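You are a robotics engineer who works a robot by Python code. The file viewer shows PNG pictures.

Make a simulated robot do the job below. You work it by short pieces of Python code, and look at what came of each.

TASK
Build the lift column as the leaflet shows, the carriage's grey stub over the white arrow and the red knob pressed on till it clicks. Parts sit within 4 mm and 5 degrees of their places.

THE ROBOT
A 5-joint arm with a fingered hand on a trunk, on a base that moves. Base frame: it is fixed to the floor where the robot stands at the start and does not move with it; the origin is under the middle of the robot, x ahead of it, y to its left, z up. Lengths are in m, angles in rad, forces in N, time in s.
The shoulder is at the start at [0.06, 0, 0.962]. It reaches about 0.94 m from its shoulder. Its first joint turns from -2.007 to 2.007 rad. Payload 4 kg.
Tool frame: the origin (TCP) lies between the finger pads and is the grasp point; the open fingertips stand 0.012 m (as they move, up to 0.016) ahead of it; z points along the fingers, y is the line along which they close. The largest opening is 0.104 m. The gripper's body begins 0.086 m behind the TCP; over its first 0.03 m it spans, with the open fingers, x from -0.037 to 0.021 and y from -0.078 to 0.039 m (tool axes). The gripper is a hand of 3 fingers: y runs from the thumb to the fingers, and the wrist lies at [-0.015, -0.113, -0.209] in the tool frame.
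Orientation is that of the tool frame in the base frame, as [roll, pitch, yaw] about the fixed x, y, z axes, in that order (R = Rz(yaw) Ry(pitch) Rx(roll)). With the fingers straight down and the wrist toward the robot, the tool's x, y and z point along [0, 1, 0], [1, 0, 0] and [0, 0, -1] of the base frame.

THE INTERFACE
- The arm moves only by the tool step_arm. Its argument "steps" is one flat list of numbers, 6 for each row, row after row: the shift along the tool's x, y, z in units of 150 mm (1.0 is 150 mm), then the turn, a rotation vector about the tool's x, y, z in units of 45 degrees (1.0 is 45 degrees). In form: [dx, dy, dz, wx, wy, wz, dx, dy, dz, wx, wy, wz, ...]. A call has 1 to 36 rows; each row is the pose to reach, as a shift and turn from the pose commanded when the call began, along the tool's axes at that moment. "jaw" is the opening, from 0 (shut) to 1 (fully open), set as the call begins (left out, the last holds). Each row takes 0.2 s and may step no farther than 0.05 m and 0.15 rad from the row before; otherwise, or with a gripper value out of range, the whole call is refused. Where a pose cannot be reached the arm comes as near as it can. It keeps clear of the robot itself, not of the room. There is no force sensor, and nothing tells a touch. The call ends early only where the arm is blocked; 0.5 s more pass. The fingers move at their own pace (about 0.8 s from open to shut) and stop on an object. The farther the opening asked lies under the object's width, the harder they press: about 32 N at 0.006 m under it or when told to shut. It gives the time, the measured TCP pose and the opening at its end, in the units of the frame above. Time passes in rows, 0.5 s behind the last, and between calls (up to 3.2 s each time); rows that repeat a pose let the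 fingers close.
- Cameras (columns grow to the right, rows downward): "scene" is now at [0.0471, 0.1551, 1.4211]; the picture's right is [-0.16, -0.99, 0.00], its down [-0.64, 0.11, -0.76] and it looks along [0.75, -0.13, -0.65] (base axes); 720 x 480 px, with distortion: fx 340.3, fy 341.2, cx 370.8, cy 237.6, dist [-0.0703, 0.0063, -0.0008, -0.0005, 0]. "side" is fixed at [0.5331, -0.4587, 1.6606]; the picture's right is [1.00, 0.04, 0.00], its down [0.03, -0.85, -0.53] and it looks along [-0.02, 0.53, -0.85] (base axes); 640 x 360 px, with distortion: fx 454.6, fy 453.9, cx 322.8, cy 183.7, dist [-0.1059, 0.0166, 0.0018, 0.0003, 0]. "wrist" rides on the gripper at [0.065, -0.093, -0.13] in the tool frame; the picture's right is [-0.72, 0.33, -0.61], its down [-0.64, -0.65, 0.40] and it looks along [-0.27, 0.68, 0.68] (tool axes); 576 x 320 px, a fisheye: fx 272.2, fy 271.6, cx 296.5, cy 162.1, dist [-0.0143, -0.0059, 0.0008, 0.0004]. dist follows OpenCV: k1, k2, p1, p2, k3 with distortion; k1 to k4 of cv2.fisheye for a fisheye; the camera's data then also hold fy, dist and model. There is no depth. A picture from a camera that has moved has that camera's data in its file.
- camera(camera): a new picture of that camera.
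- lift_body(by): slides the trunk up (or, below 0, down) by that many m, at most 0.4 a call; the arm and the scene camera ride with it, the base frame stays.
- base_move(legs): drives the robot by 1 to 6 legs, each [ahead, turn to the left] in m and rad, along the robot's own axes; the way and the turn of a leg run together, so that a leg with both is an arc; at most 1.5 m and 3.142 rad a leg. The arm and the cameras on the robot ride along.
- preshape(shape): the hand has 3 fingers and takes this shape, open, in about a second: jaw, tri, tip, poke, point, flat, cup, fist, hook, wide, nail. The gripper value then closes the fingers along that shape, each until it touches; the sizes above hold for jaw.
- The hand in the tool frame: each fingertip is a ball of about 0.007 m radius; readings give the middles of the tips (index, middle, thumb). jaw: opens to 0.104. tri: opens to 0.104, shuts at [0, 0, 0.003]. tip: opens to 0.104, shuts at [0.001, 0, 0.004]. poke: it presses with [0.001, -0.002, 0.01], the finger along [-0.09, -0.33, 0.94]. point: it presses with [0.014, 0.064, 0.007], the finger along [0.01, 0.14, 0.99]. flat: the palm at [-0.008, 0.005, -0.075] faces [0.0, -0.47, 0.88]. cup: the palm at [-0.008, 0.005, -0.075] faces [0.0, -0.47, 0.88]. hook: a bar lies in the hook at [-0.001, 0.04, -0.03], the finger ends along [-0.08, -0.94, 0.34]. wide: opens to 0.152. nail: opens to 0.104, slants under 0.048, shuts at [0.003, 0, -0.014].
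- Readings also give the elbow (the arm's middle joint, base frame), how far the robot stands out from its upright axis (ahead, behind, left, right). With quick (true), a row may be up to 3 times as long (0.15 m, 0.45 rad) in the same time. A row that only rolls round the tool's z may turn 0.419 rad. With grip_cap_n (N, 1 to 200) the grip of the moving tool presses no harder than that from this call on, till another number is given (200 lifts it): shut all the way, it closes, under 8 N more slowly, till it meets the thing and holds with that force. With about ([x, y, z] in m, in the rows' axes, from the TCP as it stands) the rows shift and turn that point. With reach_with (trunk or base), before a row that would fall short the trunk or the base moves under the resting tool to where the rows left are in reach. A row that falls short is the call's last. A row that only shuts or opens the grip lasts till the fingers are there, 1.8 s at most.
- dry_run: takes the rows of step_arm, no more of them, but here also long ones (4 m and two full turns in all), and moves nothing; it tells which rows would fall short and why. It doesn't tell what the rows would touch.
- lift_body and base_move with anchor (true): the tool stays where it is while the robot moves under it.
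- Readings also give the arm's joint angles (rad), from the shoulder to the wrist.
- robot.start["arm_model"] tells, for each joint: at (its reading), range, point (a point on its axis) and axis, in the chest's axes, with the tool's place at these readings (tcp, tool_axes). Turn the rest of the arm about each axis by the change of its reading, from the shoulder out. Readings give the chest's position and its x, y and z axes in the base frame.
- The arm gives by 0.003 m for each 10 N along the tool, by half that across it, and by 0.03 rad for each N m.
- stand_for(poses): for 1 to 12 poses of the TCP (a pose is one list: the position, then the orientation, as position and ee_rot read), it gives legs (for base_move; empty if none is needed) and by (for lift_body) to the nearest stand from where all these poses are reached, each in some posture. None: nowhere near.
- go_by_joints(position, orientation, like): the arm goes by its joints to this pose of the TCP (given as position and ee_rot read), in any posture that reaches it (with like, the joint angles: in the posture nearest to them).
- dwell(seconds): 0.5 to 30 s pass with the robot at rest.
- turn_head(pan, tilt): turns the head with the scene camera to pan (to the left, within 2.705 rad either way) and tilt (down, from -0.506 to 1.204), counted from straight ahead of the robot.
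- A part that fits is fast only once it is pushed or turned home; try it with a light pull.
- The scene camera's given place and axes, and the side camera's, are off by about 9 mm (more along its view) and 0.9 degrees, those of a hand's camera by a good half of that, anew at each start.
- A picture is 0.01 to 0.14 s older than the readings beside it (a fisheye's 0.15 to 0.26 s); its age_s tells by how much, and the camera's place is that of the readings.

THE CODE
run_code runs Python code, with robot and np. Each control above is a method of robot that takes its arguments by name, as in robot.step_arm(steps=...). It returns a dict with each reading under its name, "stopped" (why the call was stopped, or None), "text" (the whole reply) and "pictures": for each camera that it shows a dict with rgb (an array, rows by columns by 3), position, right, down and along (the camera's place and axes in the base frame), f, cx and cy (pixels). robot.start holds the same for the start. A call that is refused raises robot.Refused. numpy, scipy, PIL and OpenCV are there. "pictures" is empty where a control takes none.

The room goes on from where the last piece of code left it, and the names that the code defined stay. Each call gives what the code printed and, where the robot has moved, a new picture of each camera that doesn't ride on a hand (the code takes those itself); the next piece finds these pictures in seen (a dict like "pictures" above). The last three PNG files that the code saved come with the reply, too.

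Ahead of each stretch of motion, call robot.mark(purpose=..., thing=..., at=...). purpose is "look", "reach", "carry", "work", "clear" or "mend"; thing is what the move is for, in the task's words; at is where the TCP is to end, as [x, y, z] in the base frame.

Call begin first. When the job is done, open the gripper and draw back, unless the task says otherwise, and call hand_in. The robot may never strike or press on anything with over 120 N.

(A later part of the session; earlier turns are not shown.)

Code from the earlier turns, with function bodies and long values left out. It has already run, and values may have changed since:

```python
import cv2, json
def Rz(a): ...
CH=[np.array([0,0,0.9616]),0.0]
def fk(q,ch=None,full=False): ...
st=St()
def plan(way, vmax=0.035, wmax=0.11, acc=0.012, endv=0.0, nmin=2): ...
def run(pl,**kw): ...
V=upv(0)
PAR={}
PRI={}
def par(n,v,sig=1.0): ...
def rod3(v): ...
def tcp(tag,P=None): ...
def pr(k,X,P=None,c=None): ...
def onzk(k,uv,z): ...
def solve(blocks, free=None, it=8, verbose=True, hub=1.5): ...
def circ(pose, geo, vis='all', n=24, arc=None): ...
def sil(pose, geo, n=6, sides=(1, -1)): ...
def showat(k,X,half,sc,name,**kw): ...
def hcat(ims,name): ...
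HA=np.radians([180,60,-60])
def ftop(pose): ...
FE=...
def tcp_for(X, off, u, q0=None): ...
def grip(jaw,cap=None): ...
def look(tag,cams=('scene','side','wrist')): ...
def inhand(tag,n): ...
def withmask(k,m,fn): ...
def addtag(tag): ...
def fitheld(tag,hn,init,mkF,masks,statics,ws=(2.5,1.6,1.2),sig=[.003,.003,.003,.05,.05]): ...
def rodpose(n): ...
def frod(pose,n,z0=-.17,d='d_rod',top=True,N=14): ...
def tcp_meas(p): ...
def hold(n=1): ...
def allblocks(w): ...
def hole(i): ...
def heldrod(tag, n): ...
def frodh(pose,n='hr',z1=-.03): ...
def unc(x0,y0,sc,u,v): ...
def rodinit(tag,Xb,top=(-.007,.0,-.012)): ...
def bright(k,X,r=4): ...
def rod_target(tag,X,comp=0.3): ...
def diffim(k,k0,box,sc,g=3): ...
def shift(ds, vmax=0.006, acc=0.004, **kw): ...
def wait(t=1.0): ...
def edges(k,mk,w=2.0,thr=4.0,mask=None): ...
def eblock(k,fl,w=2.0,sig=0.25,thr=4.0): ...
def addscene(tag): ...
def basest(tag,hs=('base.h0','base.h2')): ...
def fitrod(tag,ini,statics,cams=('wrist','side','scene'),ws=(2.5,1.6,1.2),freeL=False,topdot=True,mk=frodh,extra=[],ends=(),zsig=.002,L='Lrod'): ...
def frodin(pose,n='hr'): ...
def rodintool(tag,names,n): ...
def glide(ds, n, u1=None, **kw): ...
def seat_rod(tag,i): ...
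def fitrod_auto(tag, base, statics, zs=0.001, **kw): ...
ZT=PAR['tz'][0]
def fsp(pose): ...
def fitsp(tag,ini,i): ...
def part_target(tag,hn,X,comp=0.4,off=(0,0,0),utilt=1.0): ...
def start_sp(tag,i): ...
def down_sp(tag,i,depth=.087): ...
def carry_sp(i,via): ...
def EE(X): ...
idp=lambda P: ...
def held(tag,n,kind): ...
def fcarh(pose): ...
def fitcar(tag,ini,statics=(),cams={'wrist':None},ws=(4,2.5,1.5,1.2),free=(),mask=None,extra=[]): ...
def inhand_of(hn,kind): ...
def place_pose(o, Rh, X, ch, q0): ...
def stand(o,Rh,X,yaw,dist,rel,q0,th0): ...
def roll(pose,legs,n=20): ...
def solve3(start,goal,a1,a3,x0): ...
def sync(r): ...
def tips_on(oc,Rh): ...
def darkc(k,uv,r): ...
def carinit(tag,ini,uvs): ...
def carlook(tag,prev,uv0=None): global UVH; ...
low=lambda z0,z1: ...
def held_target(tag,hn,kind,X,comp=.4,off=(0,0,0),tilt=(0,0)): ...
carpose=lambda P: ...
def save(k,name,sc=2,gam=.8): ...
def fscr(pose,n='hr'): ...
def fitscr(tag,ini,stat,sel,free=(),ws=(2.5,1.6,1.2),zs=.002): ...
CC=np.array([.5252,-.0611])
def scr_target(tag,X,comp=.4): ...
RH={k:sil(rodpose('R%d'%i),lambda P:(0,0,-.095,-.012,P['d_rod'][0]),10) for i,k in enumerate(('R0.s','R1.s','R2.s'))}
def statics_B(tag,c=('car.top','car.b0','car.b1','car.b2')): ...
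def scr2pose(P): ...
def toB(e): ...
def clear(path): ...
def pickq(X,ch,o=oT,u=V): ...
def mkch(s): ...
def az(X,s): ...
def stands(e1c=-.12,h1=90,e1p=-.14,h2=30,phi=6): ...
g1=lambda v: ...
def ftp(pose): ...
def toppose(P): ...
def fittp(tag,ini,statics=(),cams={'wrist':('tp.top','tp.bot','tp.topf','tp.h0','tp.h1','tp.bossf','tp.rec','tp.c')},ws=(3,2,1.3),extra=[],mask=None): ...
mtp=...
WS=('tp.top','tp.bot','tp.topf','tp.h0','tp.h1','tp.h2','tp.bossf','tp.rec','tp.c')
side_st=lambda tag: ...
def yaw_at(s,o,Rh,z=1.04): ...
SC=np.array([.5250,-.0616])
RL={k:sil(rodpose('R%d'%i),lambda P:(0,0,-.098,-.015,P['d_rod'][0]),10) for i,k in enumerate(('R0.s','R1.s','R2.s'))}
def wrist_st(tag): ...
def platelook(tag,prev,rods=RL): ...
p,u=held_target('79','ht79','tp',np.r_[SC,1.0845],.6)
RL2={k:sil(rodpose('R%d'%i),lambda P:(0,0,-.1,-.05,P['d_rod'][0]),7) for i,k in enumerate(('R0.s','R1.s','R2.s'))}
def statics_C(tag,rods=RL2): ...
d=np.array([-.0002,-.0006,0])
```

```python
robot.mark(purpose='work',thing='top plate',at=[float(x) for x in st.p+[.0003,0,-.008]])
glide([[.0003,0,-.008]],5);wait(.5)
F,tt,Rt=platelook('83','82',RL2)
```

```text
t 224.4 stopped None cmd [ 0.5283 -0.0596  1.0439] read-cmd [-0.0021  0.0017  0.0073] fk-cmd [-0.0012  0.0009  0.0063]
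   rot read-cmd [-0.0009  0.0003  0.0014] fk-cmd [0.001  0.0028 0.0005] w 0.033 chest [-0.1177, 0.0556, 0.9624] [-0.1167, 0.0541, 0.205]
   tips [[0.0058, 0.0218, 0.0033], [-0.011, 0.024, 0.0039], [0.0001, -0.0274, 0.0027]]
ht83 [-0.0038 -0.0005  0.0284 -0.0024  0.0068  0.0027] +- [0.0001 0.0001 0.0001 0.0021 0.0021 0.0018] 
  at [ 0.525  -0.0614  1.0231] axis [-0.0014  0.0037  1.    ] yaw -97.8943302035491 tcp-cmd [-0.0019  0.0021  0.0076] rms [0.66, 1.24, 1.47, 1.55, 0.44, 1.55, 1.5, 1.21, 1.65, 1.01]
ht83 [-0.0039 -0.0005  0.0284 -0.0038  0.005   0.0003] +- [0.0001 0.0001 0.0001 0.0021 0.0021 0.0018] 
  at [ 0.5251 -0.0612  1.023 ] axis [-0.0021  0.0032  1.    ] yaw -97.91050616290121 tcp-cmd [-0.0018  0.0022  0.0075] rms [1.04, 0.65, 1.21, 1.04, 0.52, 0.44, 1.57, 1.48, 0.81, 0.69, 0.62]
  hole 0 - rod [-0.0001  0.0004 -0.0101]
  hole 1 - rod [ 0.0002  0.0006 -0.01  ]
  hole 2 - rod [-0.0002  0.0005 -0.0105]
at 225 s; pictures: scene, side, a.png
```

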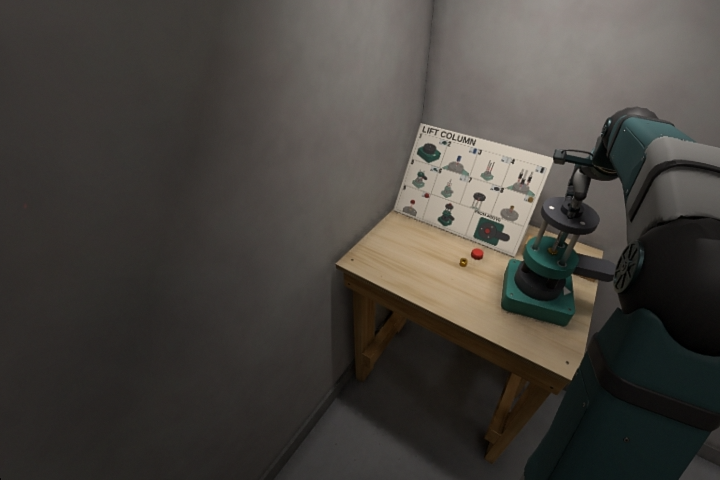

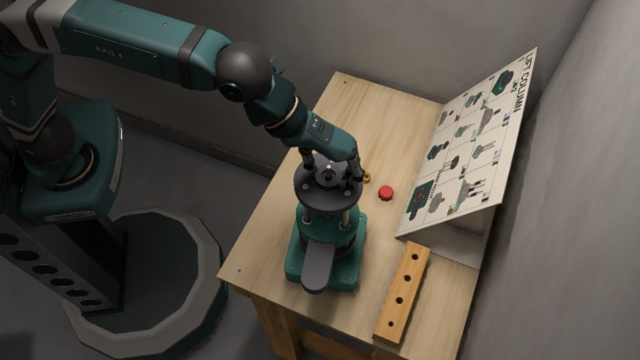

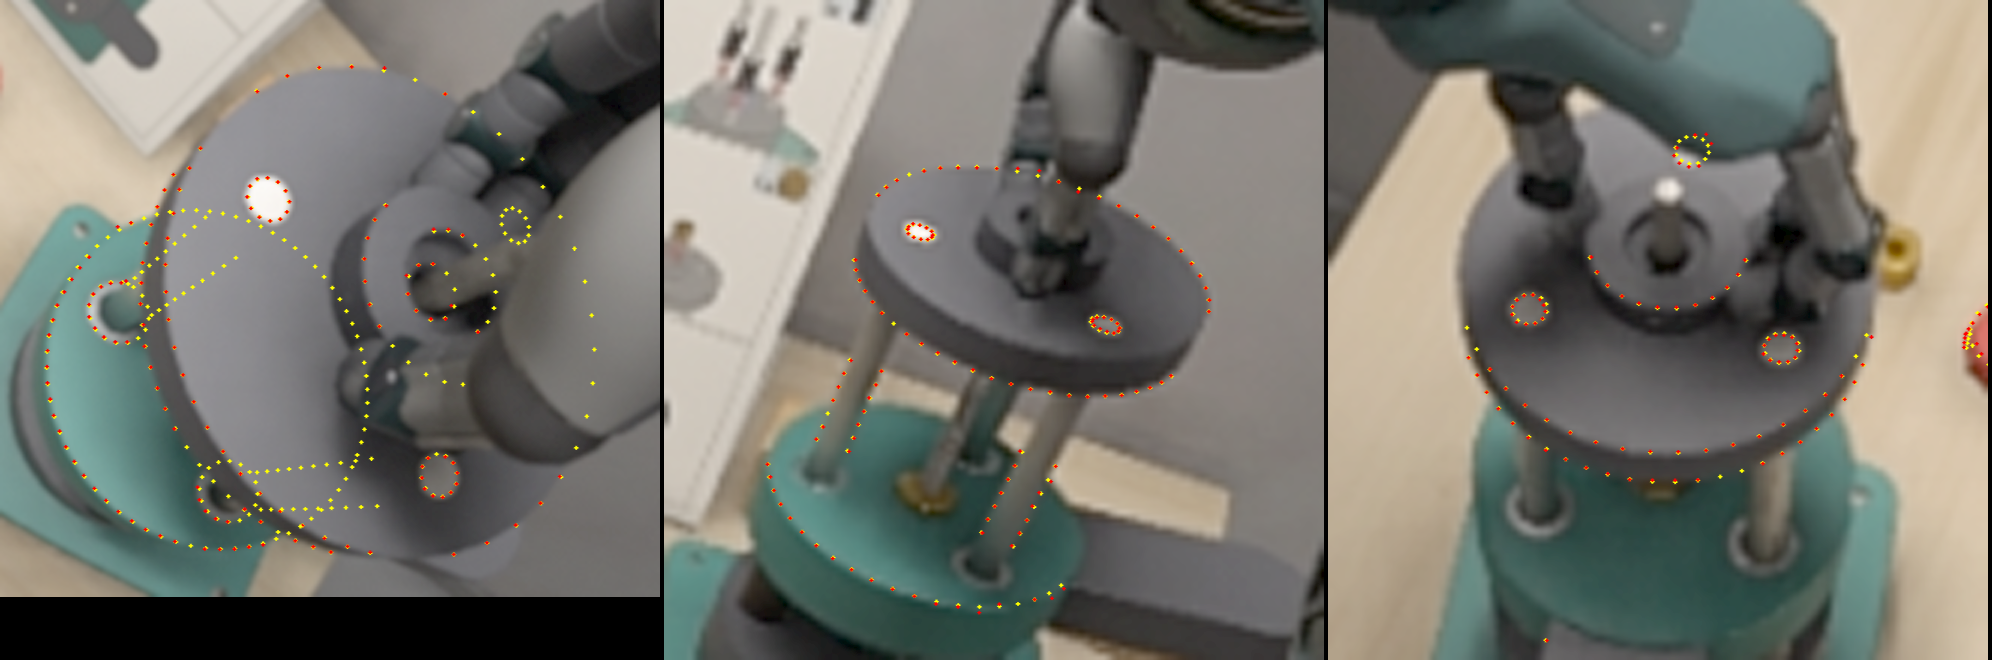

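```python
par('top2',[.5251,-.0613,1.023,0,0,np.radians(-97.9)],[.002]*3+[.02]*3)
def top2pose(P):
    v=P['top2'];return v[:3],rod3([v[3],v[4],0])@Rz(v[5])
FE['top2']=ftp(top2pose)
robot.mark(purpose='clear',thing='top plate',at=[.528,-.058,1.11])
glide([[0,0,.005]],3,jaw=.52)
XB=np.r_[PAR['brass'],ZT];oB=np.array([-.0028,-.0005,.0148])
qg,g,Rg,e=pickq(XB,CH,o=oB);print(qg,g)
u0=st.R.T@[0,0,1.]
way=[(st.p+[0,0,.03],u0),(st.p+[.001,.006,.058],u0),(np.array([.552,.005,1.112]),V),(np.array([.592,.09,1.05]),V),(np.r_[g[:2],.90],V),(g+[0,0,.035],V)]
pl=plan(way,vmax=.036,acc=.008);print(len(pl))
for q,P,R in pl:
    js=fk(q,None,True)[2];seg_=np.vstack([np.linspace(js[2],js[3],40),np.linspace(js[3],P,30)]);d=np.hypot(np.maximum(np.linalg.norm(seg_[:,:2]-CC,axis=1)-.058,0),np.maximum(np.abs(seg_[:,2]-1.031)-.009,0))
    tips=P+(R@np.array([[0,-.036,.003],[.006,.035,.004],[-.011,.035,.004]]).T).T;ds=np.hypot(np.maximum(np.linalg.norm(tips[:,:2]-CC,axis=1)-.004,0),np.maximum(tips[:,2]-1.081,0))-.007
    print(np.round(P,3),d.min().round(3),ds.min().round(3))
```

```text
t 226.0 stopped None cmd [ 0.5283 -0.0596  1.0489] read-cmd [-0.0019  0.002   0.0025] fk-cmd [-0.0011  0.0021  0.0033]
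   rot read-cmd [0.0019 0.004  0.0044] fk-cmd [0.0013 0.0038 0.0025] w 0.0559 chest [-0.1172, 0.0555, 0.9622] [-0.1167, 0.0541, 0.205]
   tips [[0.0062, 0.0374, 0.0048], [-0.0109, 0.0357, 0.0043], [-0.0001, -0.0354, 0.0029]]
[0.1414 0.7635 1.5006 0.2316 0.    ] [0.6112 0.123  0.7744]
18
[ 0.528 -0.06   1.057] 0.017 0.022
[ 0.528 -0.06   1.073] 0.033 0.022
[ 0.529 -0.057  1.097] 0.057 0.025
[ 0.536 -0.034  1.11 ] 0.07 0.039
[ 0.55  -0.001  1.112] 0.072 0.061
[0.564 0.031 1.105] 0.078 0.087
[0.577 0.059 1.087] 0.087 0.112
[0.588 0.083 1.062] 0.101 0.135
[0.597 0.098 1.031] 0.11 0.151
[0.603 0.109 0.997] 0.114 0.163
[0.607 0.117 0.962] 0.115 0.171
[0.61  0.122 0.927] 0.113 0.176
[0.611 0.123 0.893] 0.11 0.178
[0.611 0.123 0.865] 0.108 0.178
[0.611 0.123 0.843] 0.107 0.178
[0.611 0.123 0.826] 0.106 0.178
[0.611 0.123 0.815] 0.106 0.178
[0.611 0.123 0.809] 0.106 0.178
at 226 s; pictures: scene, side
```

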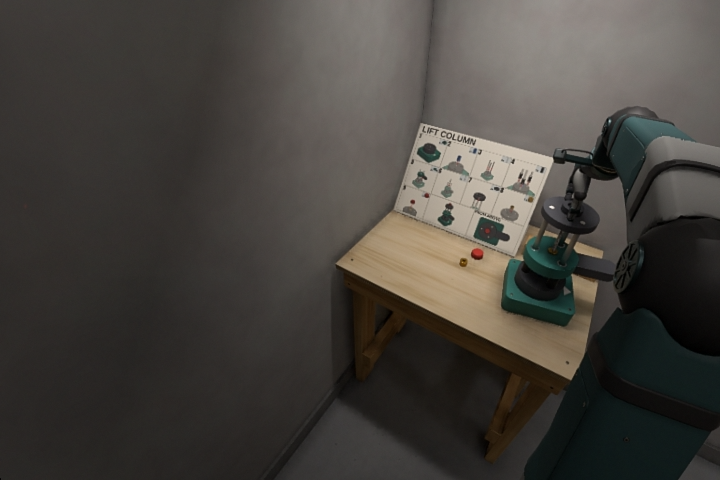

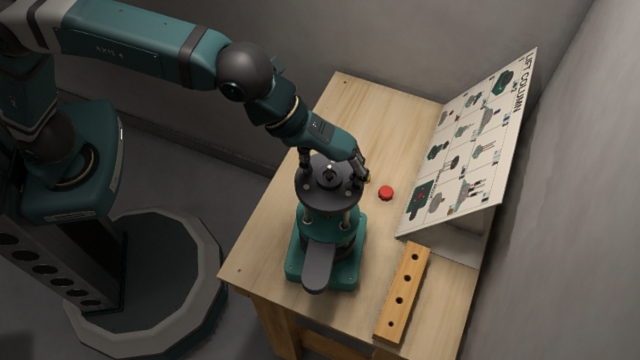

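```python
robot.mark(purpose='reach',thing='brass collar',at=[float(x) for x in g])
run(pl);wait(.5)
look(84);addscene('84');tag='84';PRI['scene'+tag][1][:]=.002;PAR['scene'+tag][:]=PAR['scene83']
X=XB+[0,0,.01]
FF={**FE['brass'],**FE['knob']}
hcat([showat('wrist'+tag,X,60,8,None,feats=FF),showat('scene'+tag,X,25,10,None,feats=FF),showat('side'+tag,X,25,10,None,feats=FF)],'a.png')
X=np.r_[CC,1.03];FF={**FE['top2'],'s':FE['scr2']['s2.cap']}
hcat([showat('scene'+tag,X,50,9,None,feats=FF),showat('side'+tag,X,50,9,None,feats=FF)],'b.png')
```

```text
t 229.9 stopped None cmd [0.6112 0.123  0.8094] read-cmd [-0.0016  0.0023  0.0013] fk-cmd [-0.0023  0.0024  0.0022]
   rot read-cmd [ 0.006  -0.0002 -0.003 ] fk-cmd [ 0.0042 -0.0005 -0.0022] w 0.0551 chest [-0.1172, 0.0555, 0.9622] [-0.1167, 0.0541, 0.205]
   tips [[0.0062, 0.0334, 0.004], [-0.011, 0.0349, 0.0037], [-0.0001, -0.0354, 0.0029]]
at 230 s; pictures: scene, side, a.png, b.png
```

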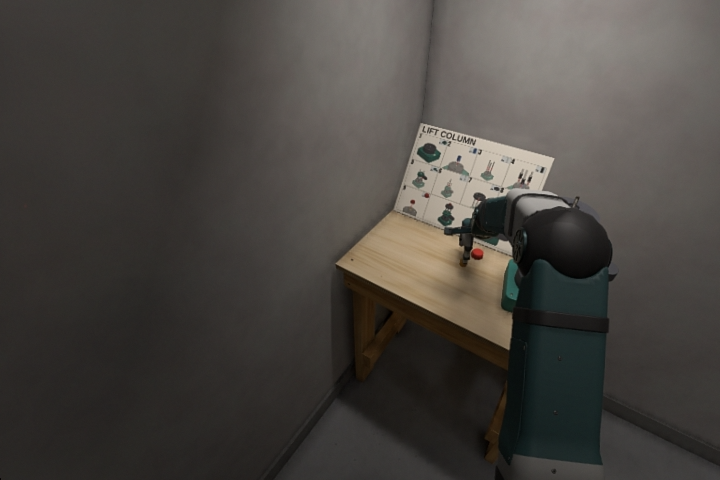

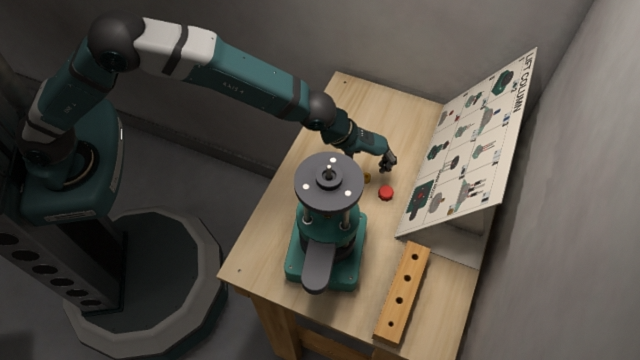

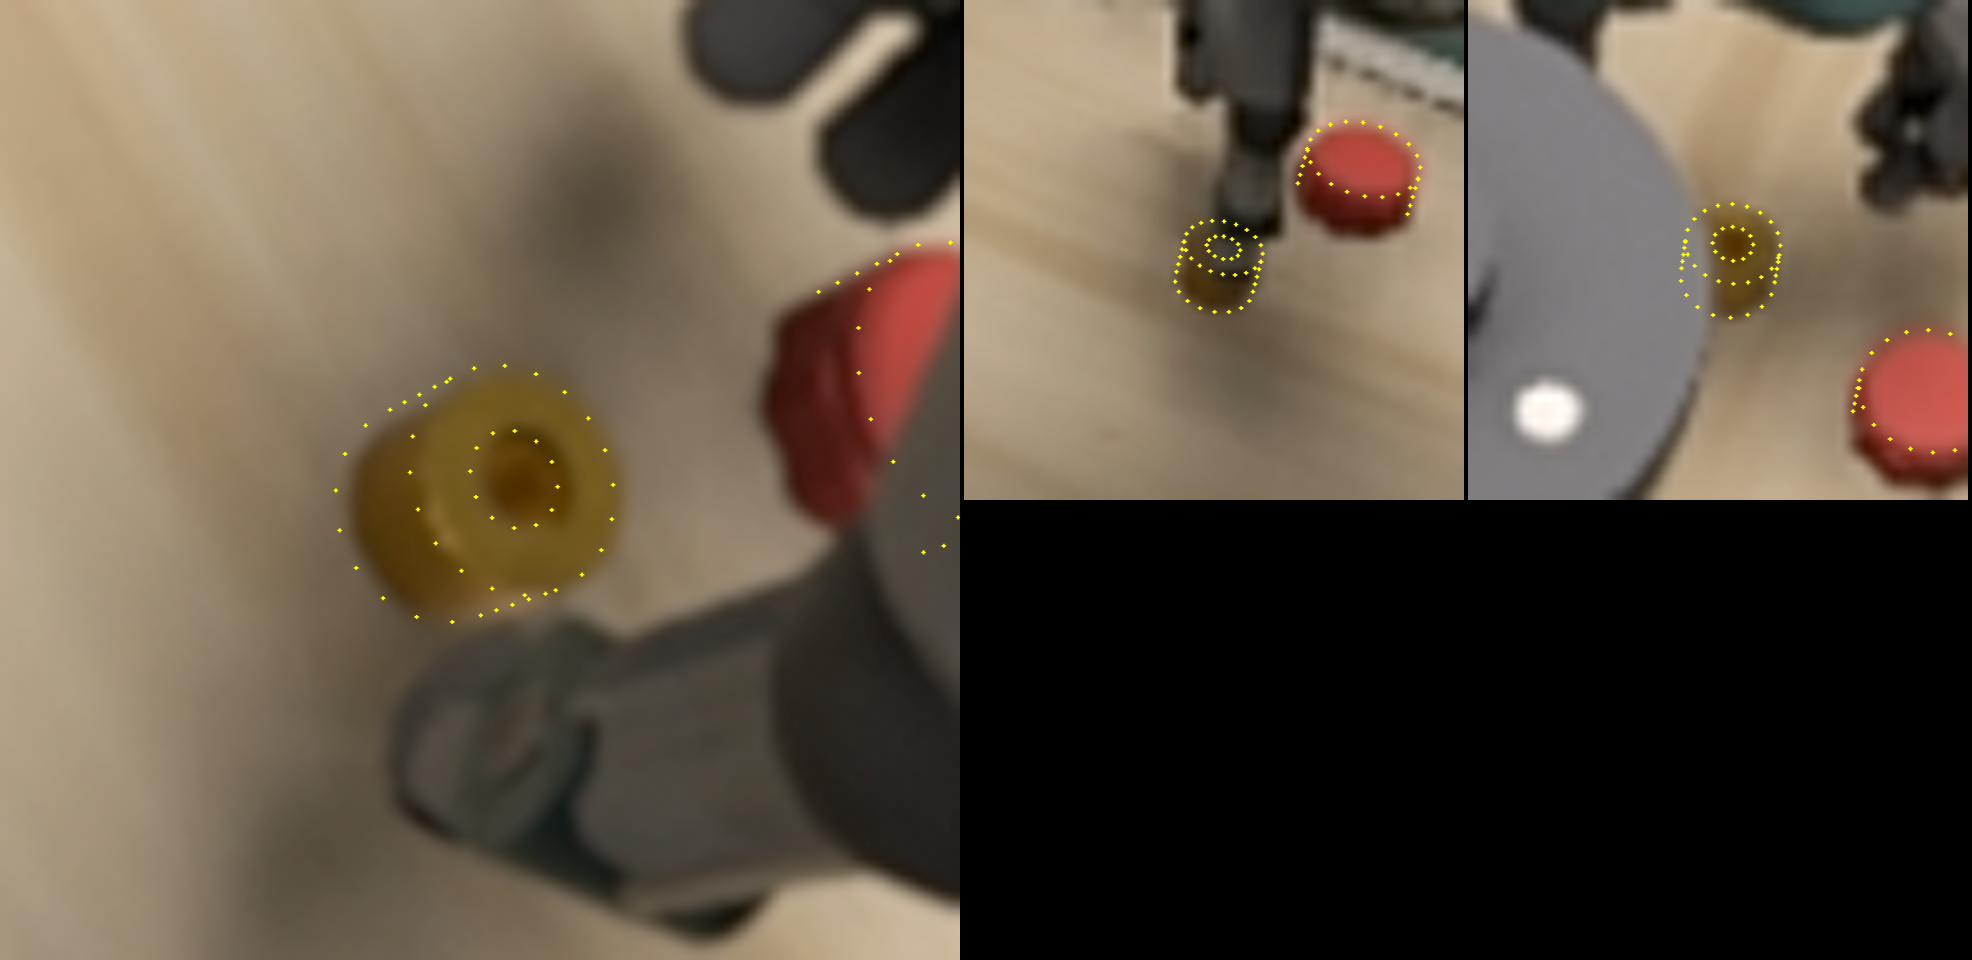

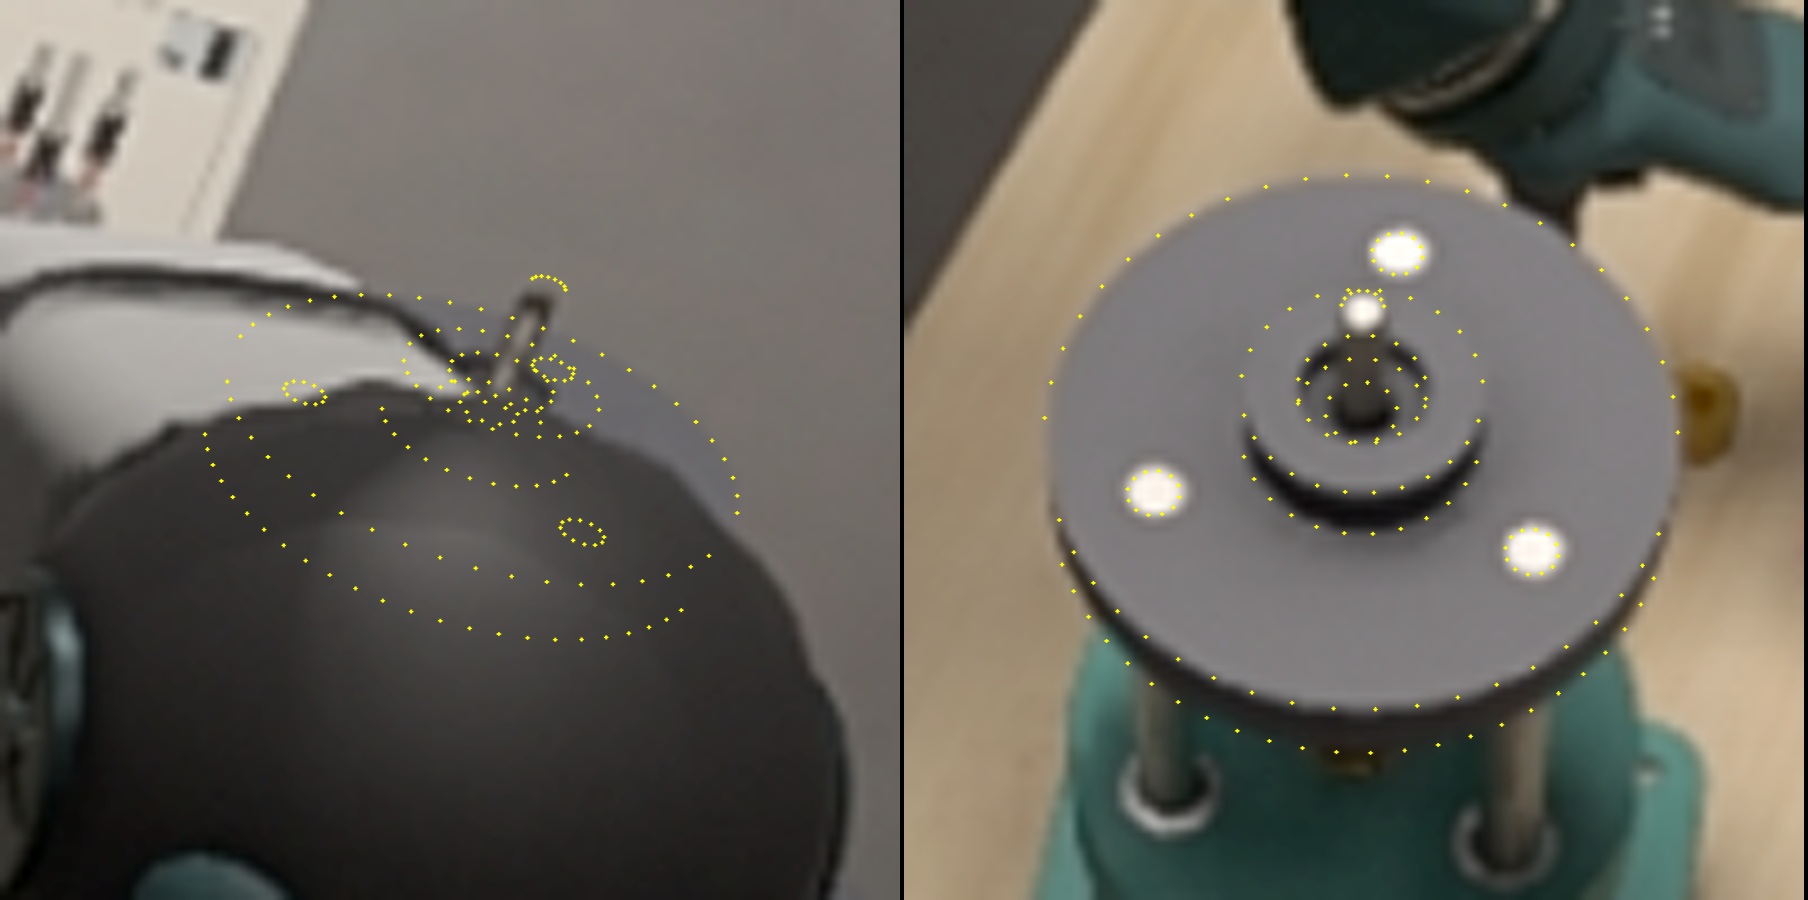

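```python
tag='84'
def fbr(pose,n='br'):
    d=lambda P:P['d_br']
    return {n+'.topb':circ(pose,lambda P:(0,0,d(P)[1]-.0002,d(P)[0]-.0002),'back',12),n+'.topf':circ(pose,lambda P:(0,0,d(P)[1]-.0003,d(P)[0]-.0004),'front',10),
            n+'.sil':sil(pose,lambda P:(0,0,.002,d(P)[1]-.002,d(P)[0]),4),n+'.in':circ(pose,lambda P:(0,0,d(P)[1],d(P)[2]),'all',12),n+'.bot':circ(pose,lambda P:(0,0,.0003,d(P)[0]-.0001),'front',12)}
par('d_br',[.011,.015,.0048],[.0005,.001,.001])
brpose=lambda P:(np.r_[P['brass'],ZT],np.eye(3));FB=fbr(brpose)
for w in(3,2,1.3):
    Bq=eblock('wrist'+tag,FB,w,thr=3)
    SD=solve(Bq,free=['tcp'+tag,'d_br'],it=4,verbose=False)
t,R=tcp(tag);print(PAR['d_br'],SD['d_br'],PAR['tcp'+tag],'tcp-cmd',t-st.p,'brass in tool',R.T@(XB-t),R.T@[0,0,1],[round(float(np.sqrt(np.mean(f(PAR)**2))),2) for n,f in Bq])
hcat([showat('wrist'+tag,XB+[0,0,.008],26,18,None),showat('wrist'+tag,XB+[0,0,.008],26,18,None,feats={},gam=.6)],'a.png')
# the seated plate and the screw tip, from the side picture
for w in(2,1.3):
    Bq=eblock('side'+tag,{k:FE['top2'][k] for k in('tp.top','tp.topf','tp.h0','tp.h1','tp.h2','tp.bossf','tp.bot')},w)+eblock('side'+tag,FE['knob'],w)+eblock('side'+tag,{k:FE['car2'][k] for k in('car.s1','car.s-1','car.end')},w)
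    SD=solve(Bq,free=['top2','side'+tag],it=4,verbose=False)
print(PAR['top2'],SD['top2'],np.degrees(PAR['top2'][5]),'tip',onzk('side84',bright('side84',PAR['scr2'][:3],3),1.080),onzk('side72',bright('side72',PAR['scr2'][:3],3),1.080))
```

```text
[0.0113 0.0159 0.0052] [0.0001 0.0003 0.0001] [-0.0001  0.0008 -0.0004  0.0012  0.      0.    ] tcp-cmd [-0.0029  0.0032  0.0017] brass in tool [-0.0065  0.0023  0.0514] [ 0.0056 -0.0001 -1.    ] [1.03]
[ 0.5251 -0.0611  1.0226 -0.0038 -0.0011 -1.709 ] [0.0001 0.0005 0.0008 0.0036 0.0043 0.0038] -97.91897003393159 tip [ 0.5248 -0.0623  1.08  ] [ 0.5259 -0.0612  1.08  ]
at 230 s; pictures: a.png
```

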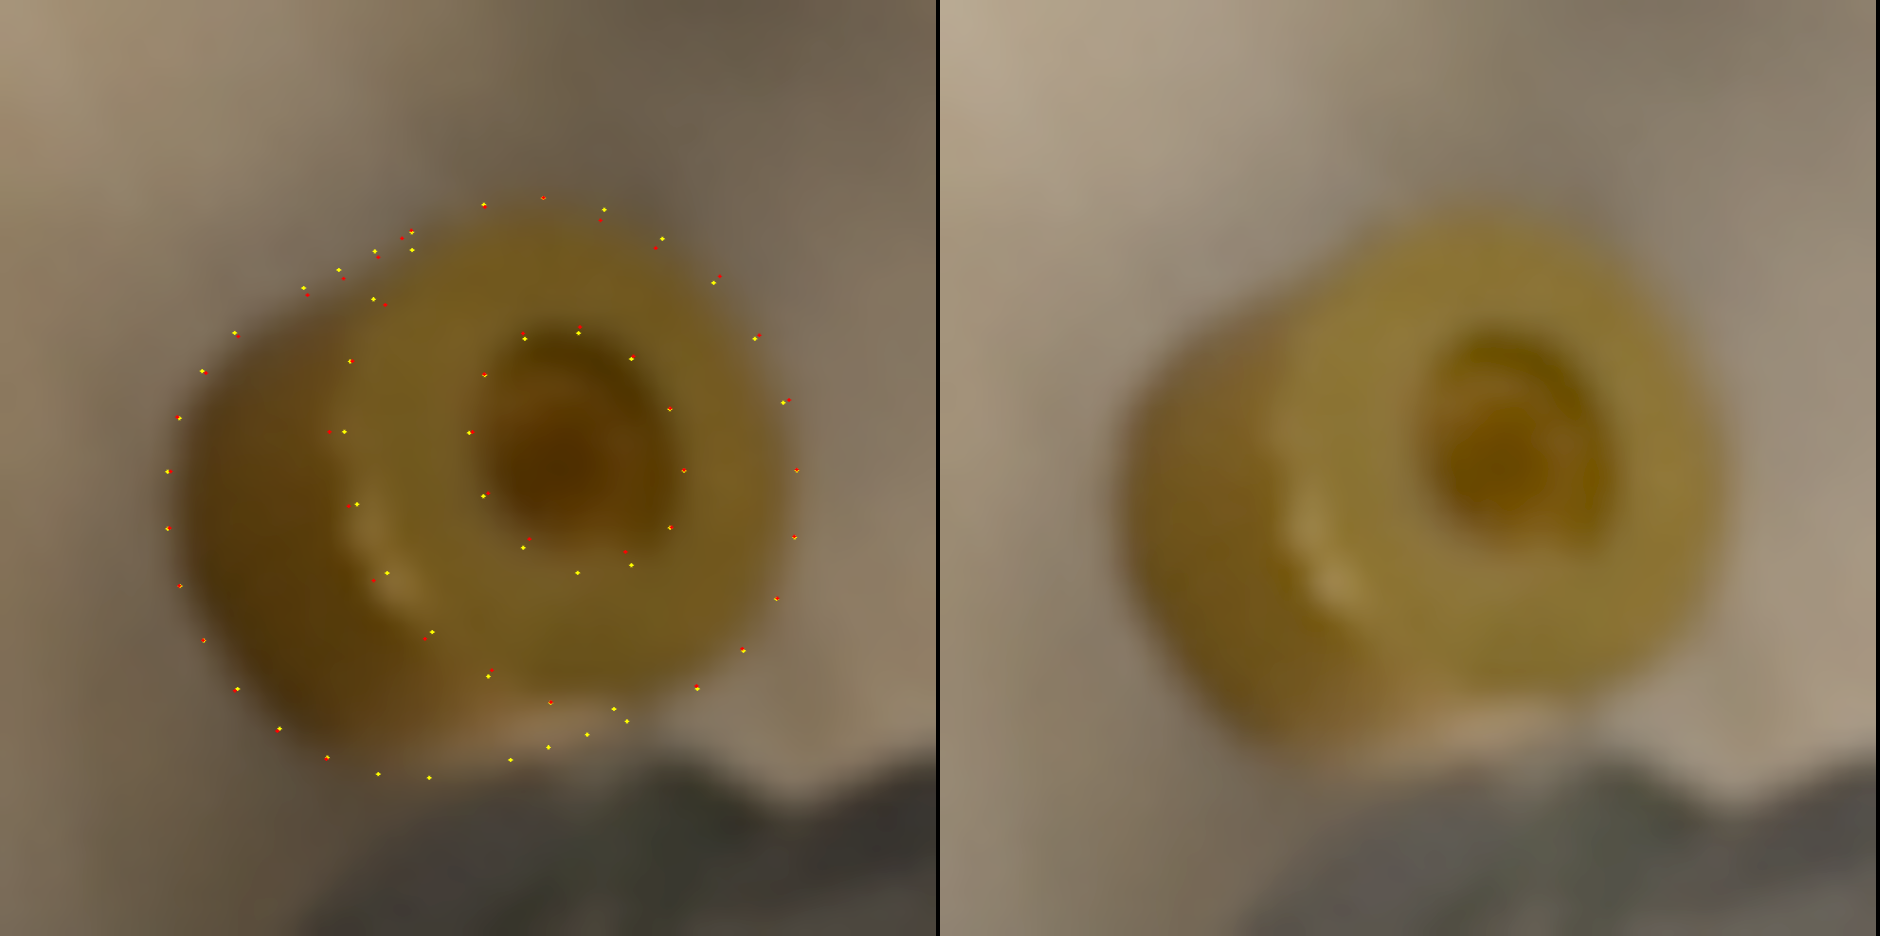

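```python
d=R@np.array([-.0032,.0024,0]);d[2]=0
glide([d*.8+[0,0,-.014],d+[0,0,-.036]],6,jaw=.34);wait(.5)
look(85);addscene('85');tag='85'
PAR['d_br'][:]=[.0112,.0157,.0052]
for w in(3,2,1.3):
    Bq=eblock('wrist'+tag,FB,w,thr=3)
    SD=solve(Bq,free=['tcp'+tag],it=4,verbose=False)
t,R=tcp(tag);print(PAR['tcp'+tag],'tcp-cmd',t-st.p,'brass in tool',R.T@(XB-t),R.T@[0,0,1],[round(float(np.sqrt(np.mean(f(PAR)**2))),2) for n,f in Bq])
hcat([showat('wrist'+tag,XB+[0,0,.008],50,9,None),showat('scene'+tag,XB+[0,0,.008],20,20,None,feats=FB)],'a.png')
```

```text
t 232.0 stopped None cmd [0.6138 0.1199 0.7734] read-cmd [-0.0019  0.0016  0.0021] fk-cmd [-0.0014  0.0021  0.0028]
   rot read-cmd [ 0.002   0.0007 -0.0002] fk-cmd [ 0.0018 -0.0007  0.0008] w 0.0362 chest [-0.1171, 0.0555, 0.9622] [-0.1167, 0.0541, 0.205]
   tips [[0.006, 0.025, 0.0038], [-0.0107, 0.0241, 0.0039], [0.0003, -0.0254, 0.003]]
[ 0.0001  0.0011 -0.0007  0.0001 -0.0005 -0.    ] tcp-cmd [-0.0017  0.0031  0.0011] brass in tool [-0.0028 -0.0013  0.0149] [ 0.002 -0.    -1.   ] [0.88]
at 233 s; pictures: scene, side, a.png
```

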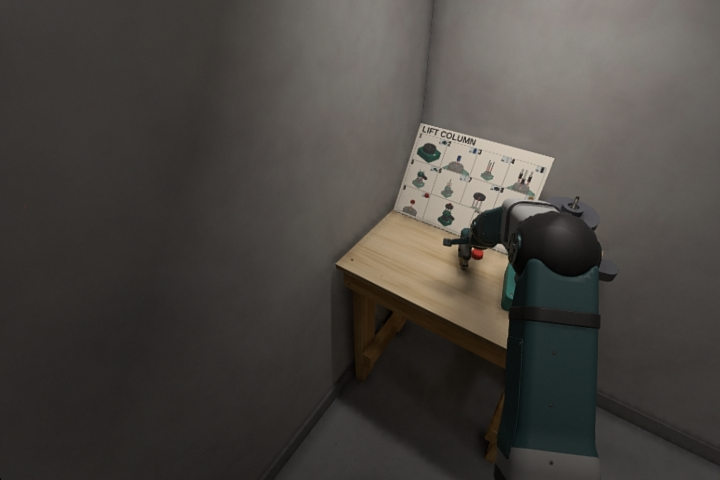

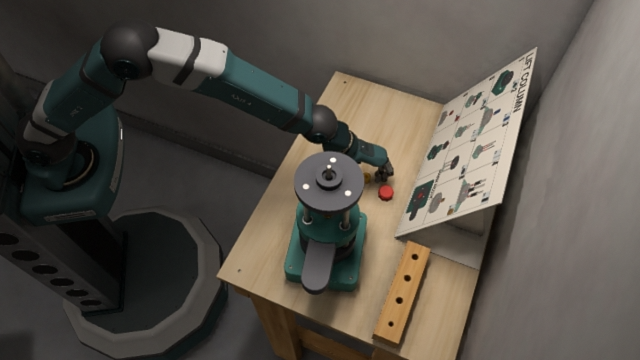

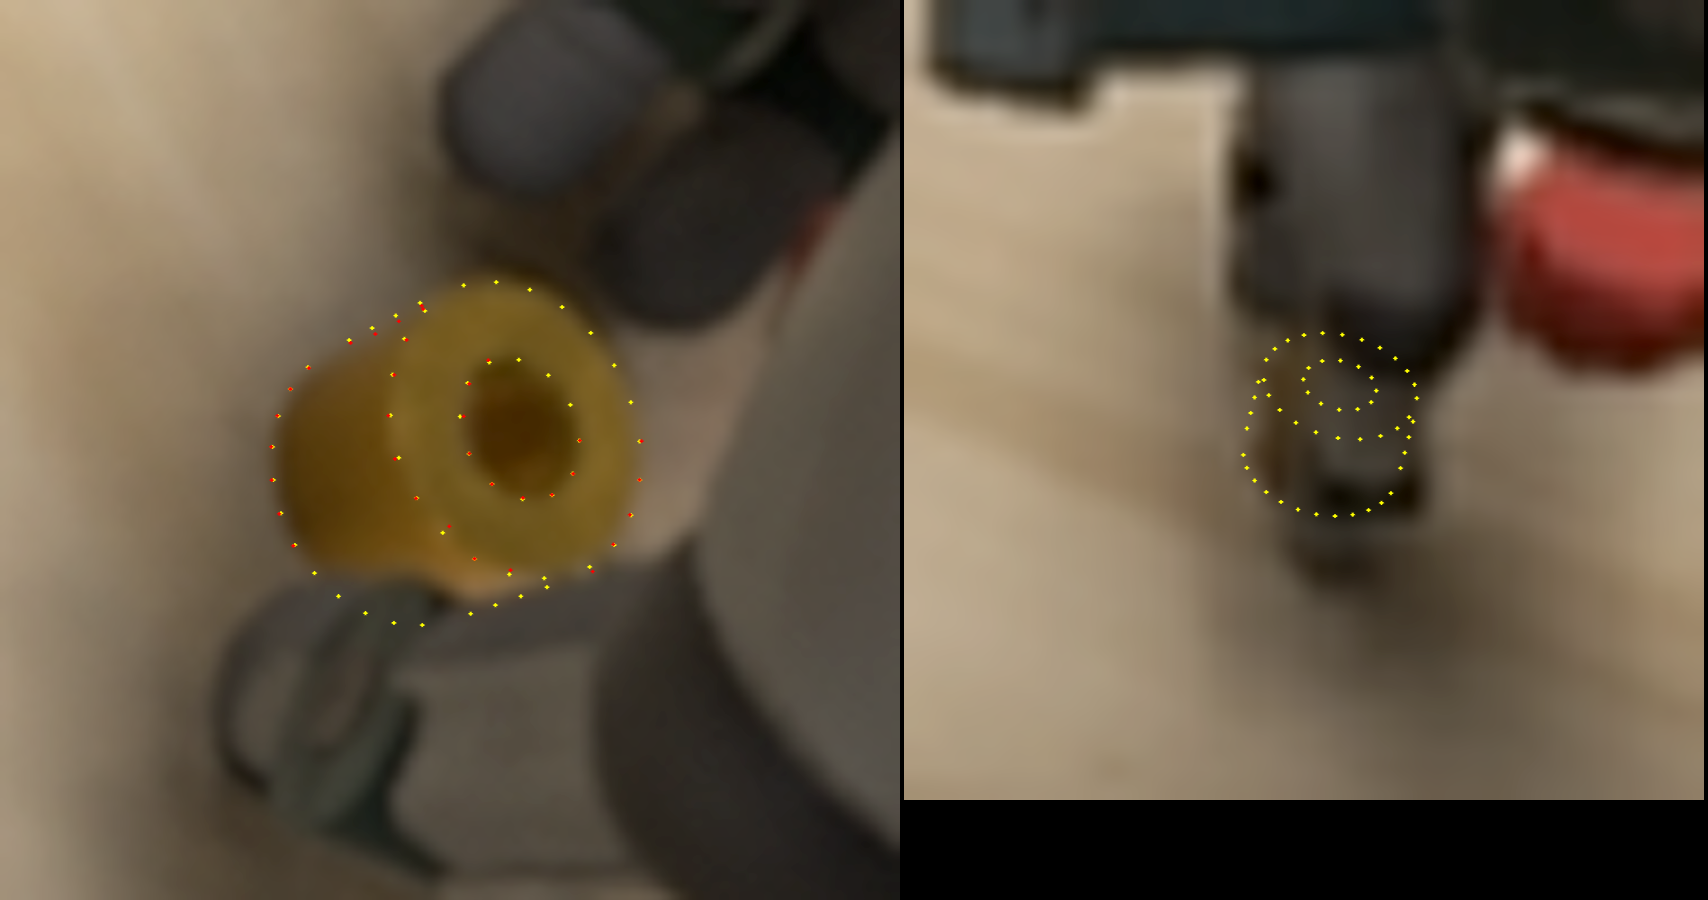

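```python
grip(0,14)
robot.mark(purpose='carry',thing='brass collar',at=[.527,-.0605,1.063])
glide([[0,0,.03]],4);wait(.5)
look(86);addscene('86');tag='86'
par('hb86',[-.0028,-.001,.0149,0,0]);F=fbr(inhand('86','hb86'));X=inhand('86','hb86')(PAR)[0]+[0,0,.008]
print(np.round(pr('wrist86',X)[0])-50)
hcat([showat('wrist'+tag,X,50,9,None,feats=F),showat('side'+tag,X,20,20,None,feats=F)],'a.png')
```

```text
t 234.0 stopped None cmd [0.6138 0.1199 0.7734] read-cmd [-0.002   0.0016  0.0022] fk-cmd [-0.0018  0.0021  0.0024]
   rot read-cmd [ 0.002   0.0007 -0.0002] fk-cmd [0.0018 0.0003 0.0008] w 0.0153 chest [-0.1172, 0.0555, 0.9622] [-0.1167, 0.0541, 0.205]
   tips [[0.0057, 0.0119, 0.0042], [-0.0108, 0.0129, 0.0043], [-0.0002, -0.0182, 0.0033]]
t 235.2 stopped None cmd [0.6138 0.1199 0.8034] read-cmd [-0.0018  0.0032  0.0048] fk-cmd [-0.0018  0.0021  0.0028]
   rot read-cmd [ 0.002   0.0007 -0.0002] fk-cmd [0.0018 0.0003 0.0008] w 0.0138 chest [-0.1171, 0.0555, 0.9622] [-0.1167, 0.0541, 0.205]
   tips [[0.0057, 0.0119, 0.0042], [-0.0108, 0.0129, 0.0043], [0.0009, -0.0163, 0.0028]]
[237. 168.]
at 236 s; pictures: scene, side, a.png
```

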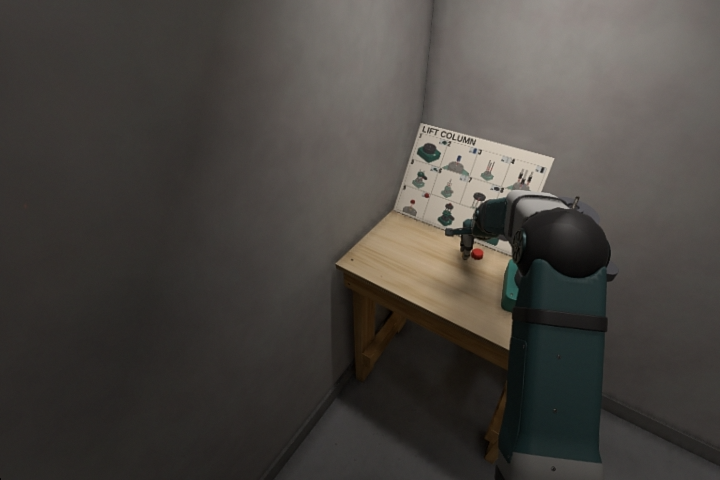

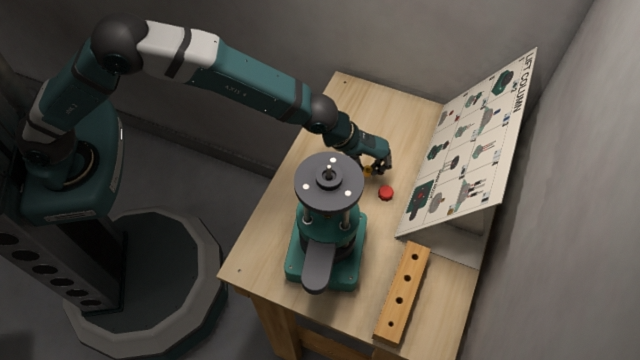

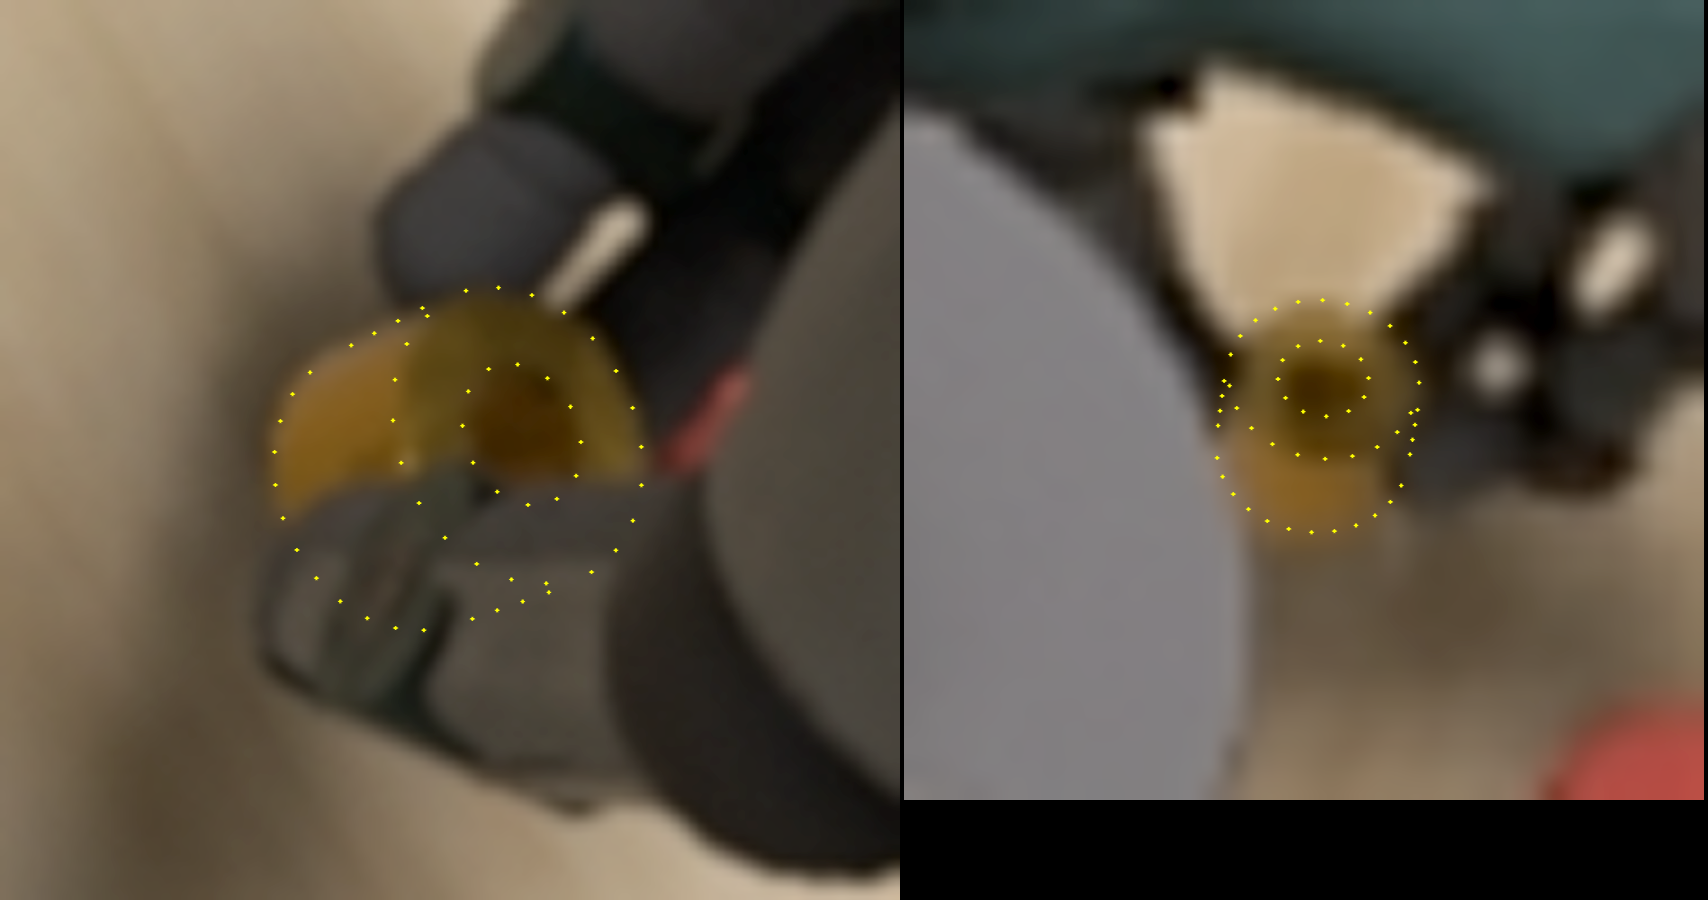

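```python
OFFC=np.array([-.0016,.0018,.0027])   # seen hand minus commanded, at the column from this stand
TIP=np.array([.5251,-.0617,1.080])
p=tcp_for(TIP+[0,0,.009]-OFFC,PAR['hb86'][:3],V,q0=np.array([.43,.3,1.3,.9,0]));print(p)
way=[(st.p+[-.002,-.003,.09],V),(np.array([.598,.095,1.04]),V),(np.array([.565,.025,1.118]),V),(p+[.007,.018,.014],V),(p,V)]
pl=plan(way,vmax=.034,acc=.007);print(len(pl))
for q,P,R in pl:
    js=fk(q,None,True)[2];seg_=np.vstack([np.linspace(js[2],js[3],40),np.linspace(js[3],P,30)]);d=np.hypot(np.maximum(np.linalg.norm(seg_[:,:2]-CC,axis=1)-.058,0),np.maximum(np.abs(seg_[:,2]-1.031)-.009,0))
    print(np.round(P,3),d.min().round(3),end=' | ')
run(pl);wait(.5)
look(87);addscene('87');tag='87';PRI['scene'+tag][1][:]=.002;PAR['scene'+tag][:]=PAR['scene83']
par('hb87',PAR['hb86']);F=fbr(inhand('87','hb87'));X=TIP
FF={**F,**{k:FE['top2'][k] for k in('tp.top','tp.bossf','tp.rec','tp.h0','tp.h1','tp.h2')},'s':sil(scr2pose,lambda P:(0,0,-.025,0,P['d_scr'][0]),5),'c':FE['scr2']['s2.cap']}
hcat([showat('wrist'+tag,X,75,5,None,feats=FF),showat('scene'+tag,X,30,10,None,feats=FF),showat('side'+tag,X,30,10,None,feats=FF)],'a.png')
```

```text
[ 0.5283 -0.061   1.1012]
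19
[0.614 0.12  0.81 ] 0.103 | [0.614 0.12  0.823] 0.103 | [0.613 0.119 0.843] 0.103 | [0.613 0.118 0.869] 0.104 | [0.611 0.116 0.902] 0.105 | [0.61  0.114 0.934] 0.107 | [0.607 0.11  0.965] 0.109 | [0.604 0.105 0.997] 0.11 | [0.6   0.098 1.028] 0.111 | [0.594 0.088 1.058] 0.107 | [0.586 0.072 1.084] 0.099 | [0.577 0.051 1.107] 0.093 | [0.565 0.024 1.118] 0.086 | [ 0.553 -0.001  1.118] 0.078 | [ 0.544 -0.023  1.117] 0.077 | [ 0.537 -0.04   1.116] 0.076 | [ 0.532 -0.051  1.111] 0.071 | [ 0.529 -0.058  1.104] 0.064 | [ 0.528 -0.061  1.101] 0.061 | t 239.8 stopped None cmd [ 0.5283 -0.061   1.1012] read-cmd [-0.001   0.002   0.0016] fk-cmd [0.0001 0.0015 0.0017]
   rot read-cmd [0.0028 0.003  0.0009] fk-cmd [0.0022 0.0038 0.0007] w 0.0137 chest [-0.1172, 0.0554, 0.9622] [-0.1167, 0.0541, 0.205]
   tips [[0.0057, 0.0119, 0.0042], [-0.0108, 0.0129, 0.0043], [0.0009, -0.0163, 0.0028]]
at 240 s; pictures: scene, side, a.png
```

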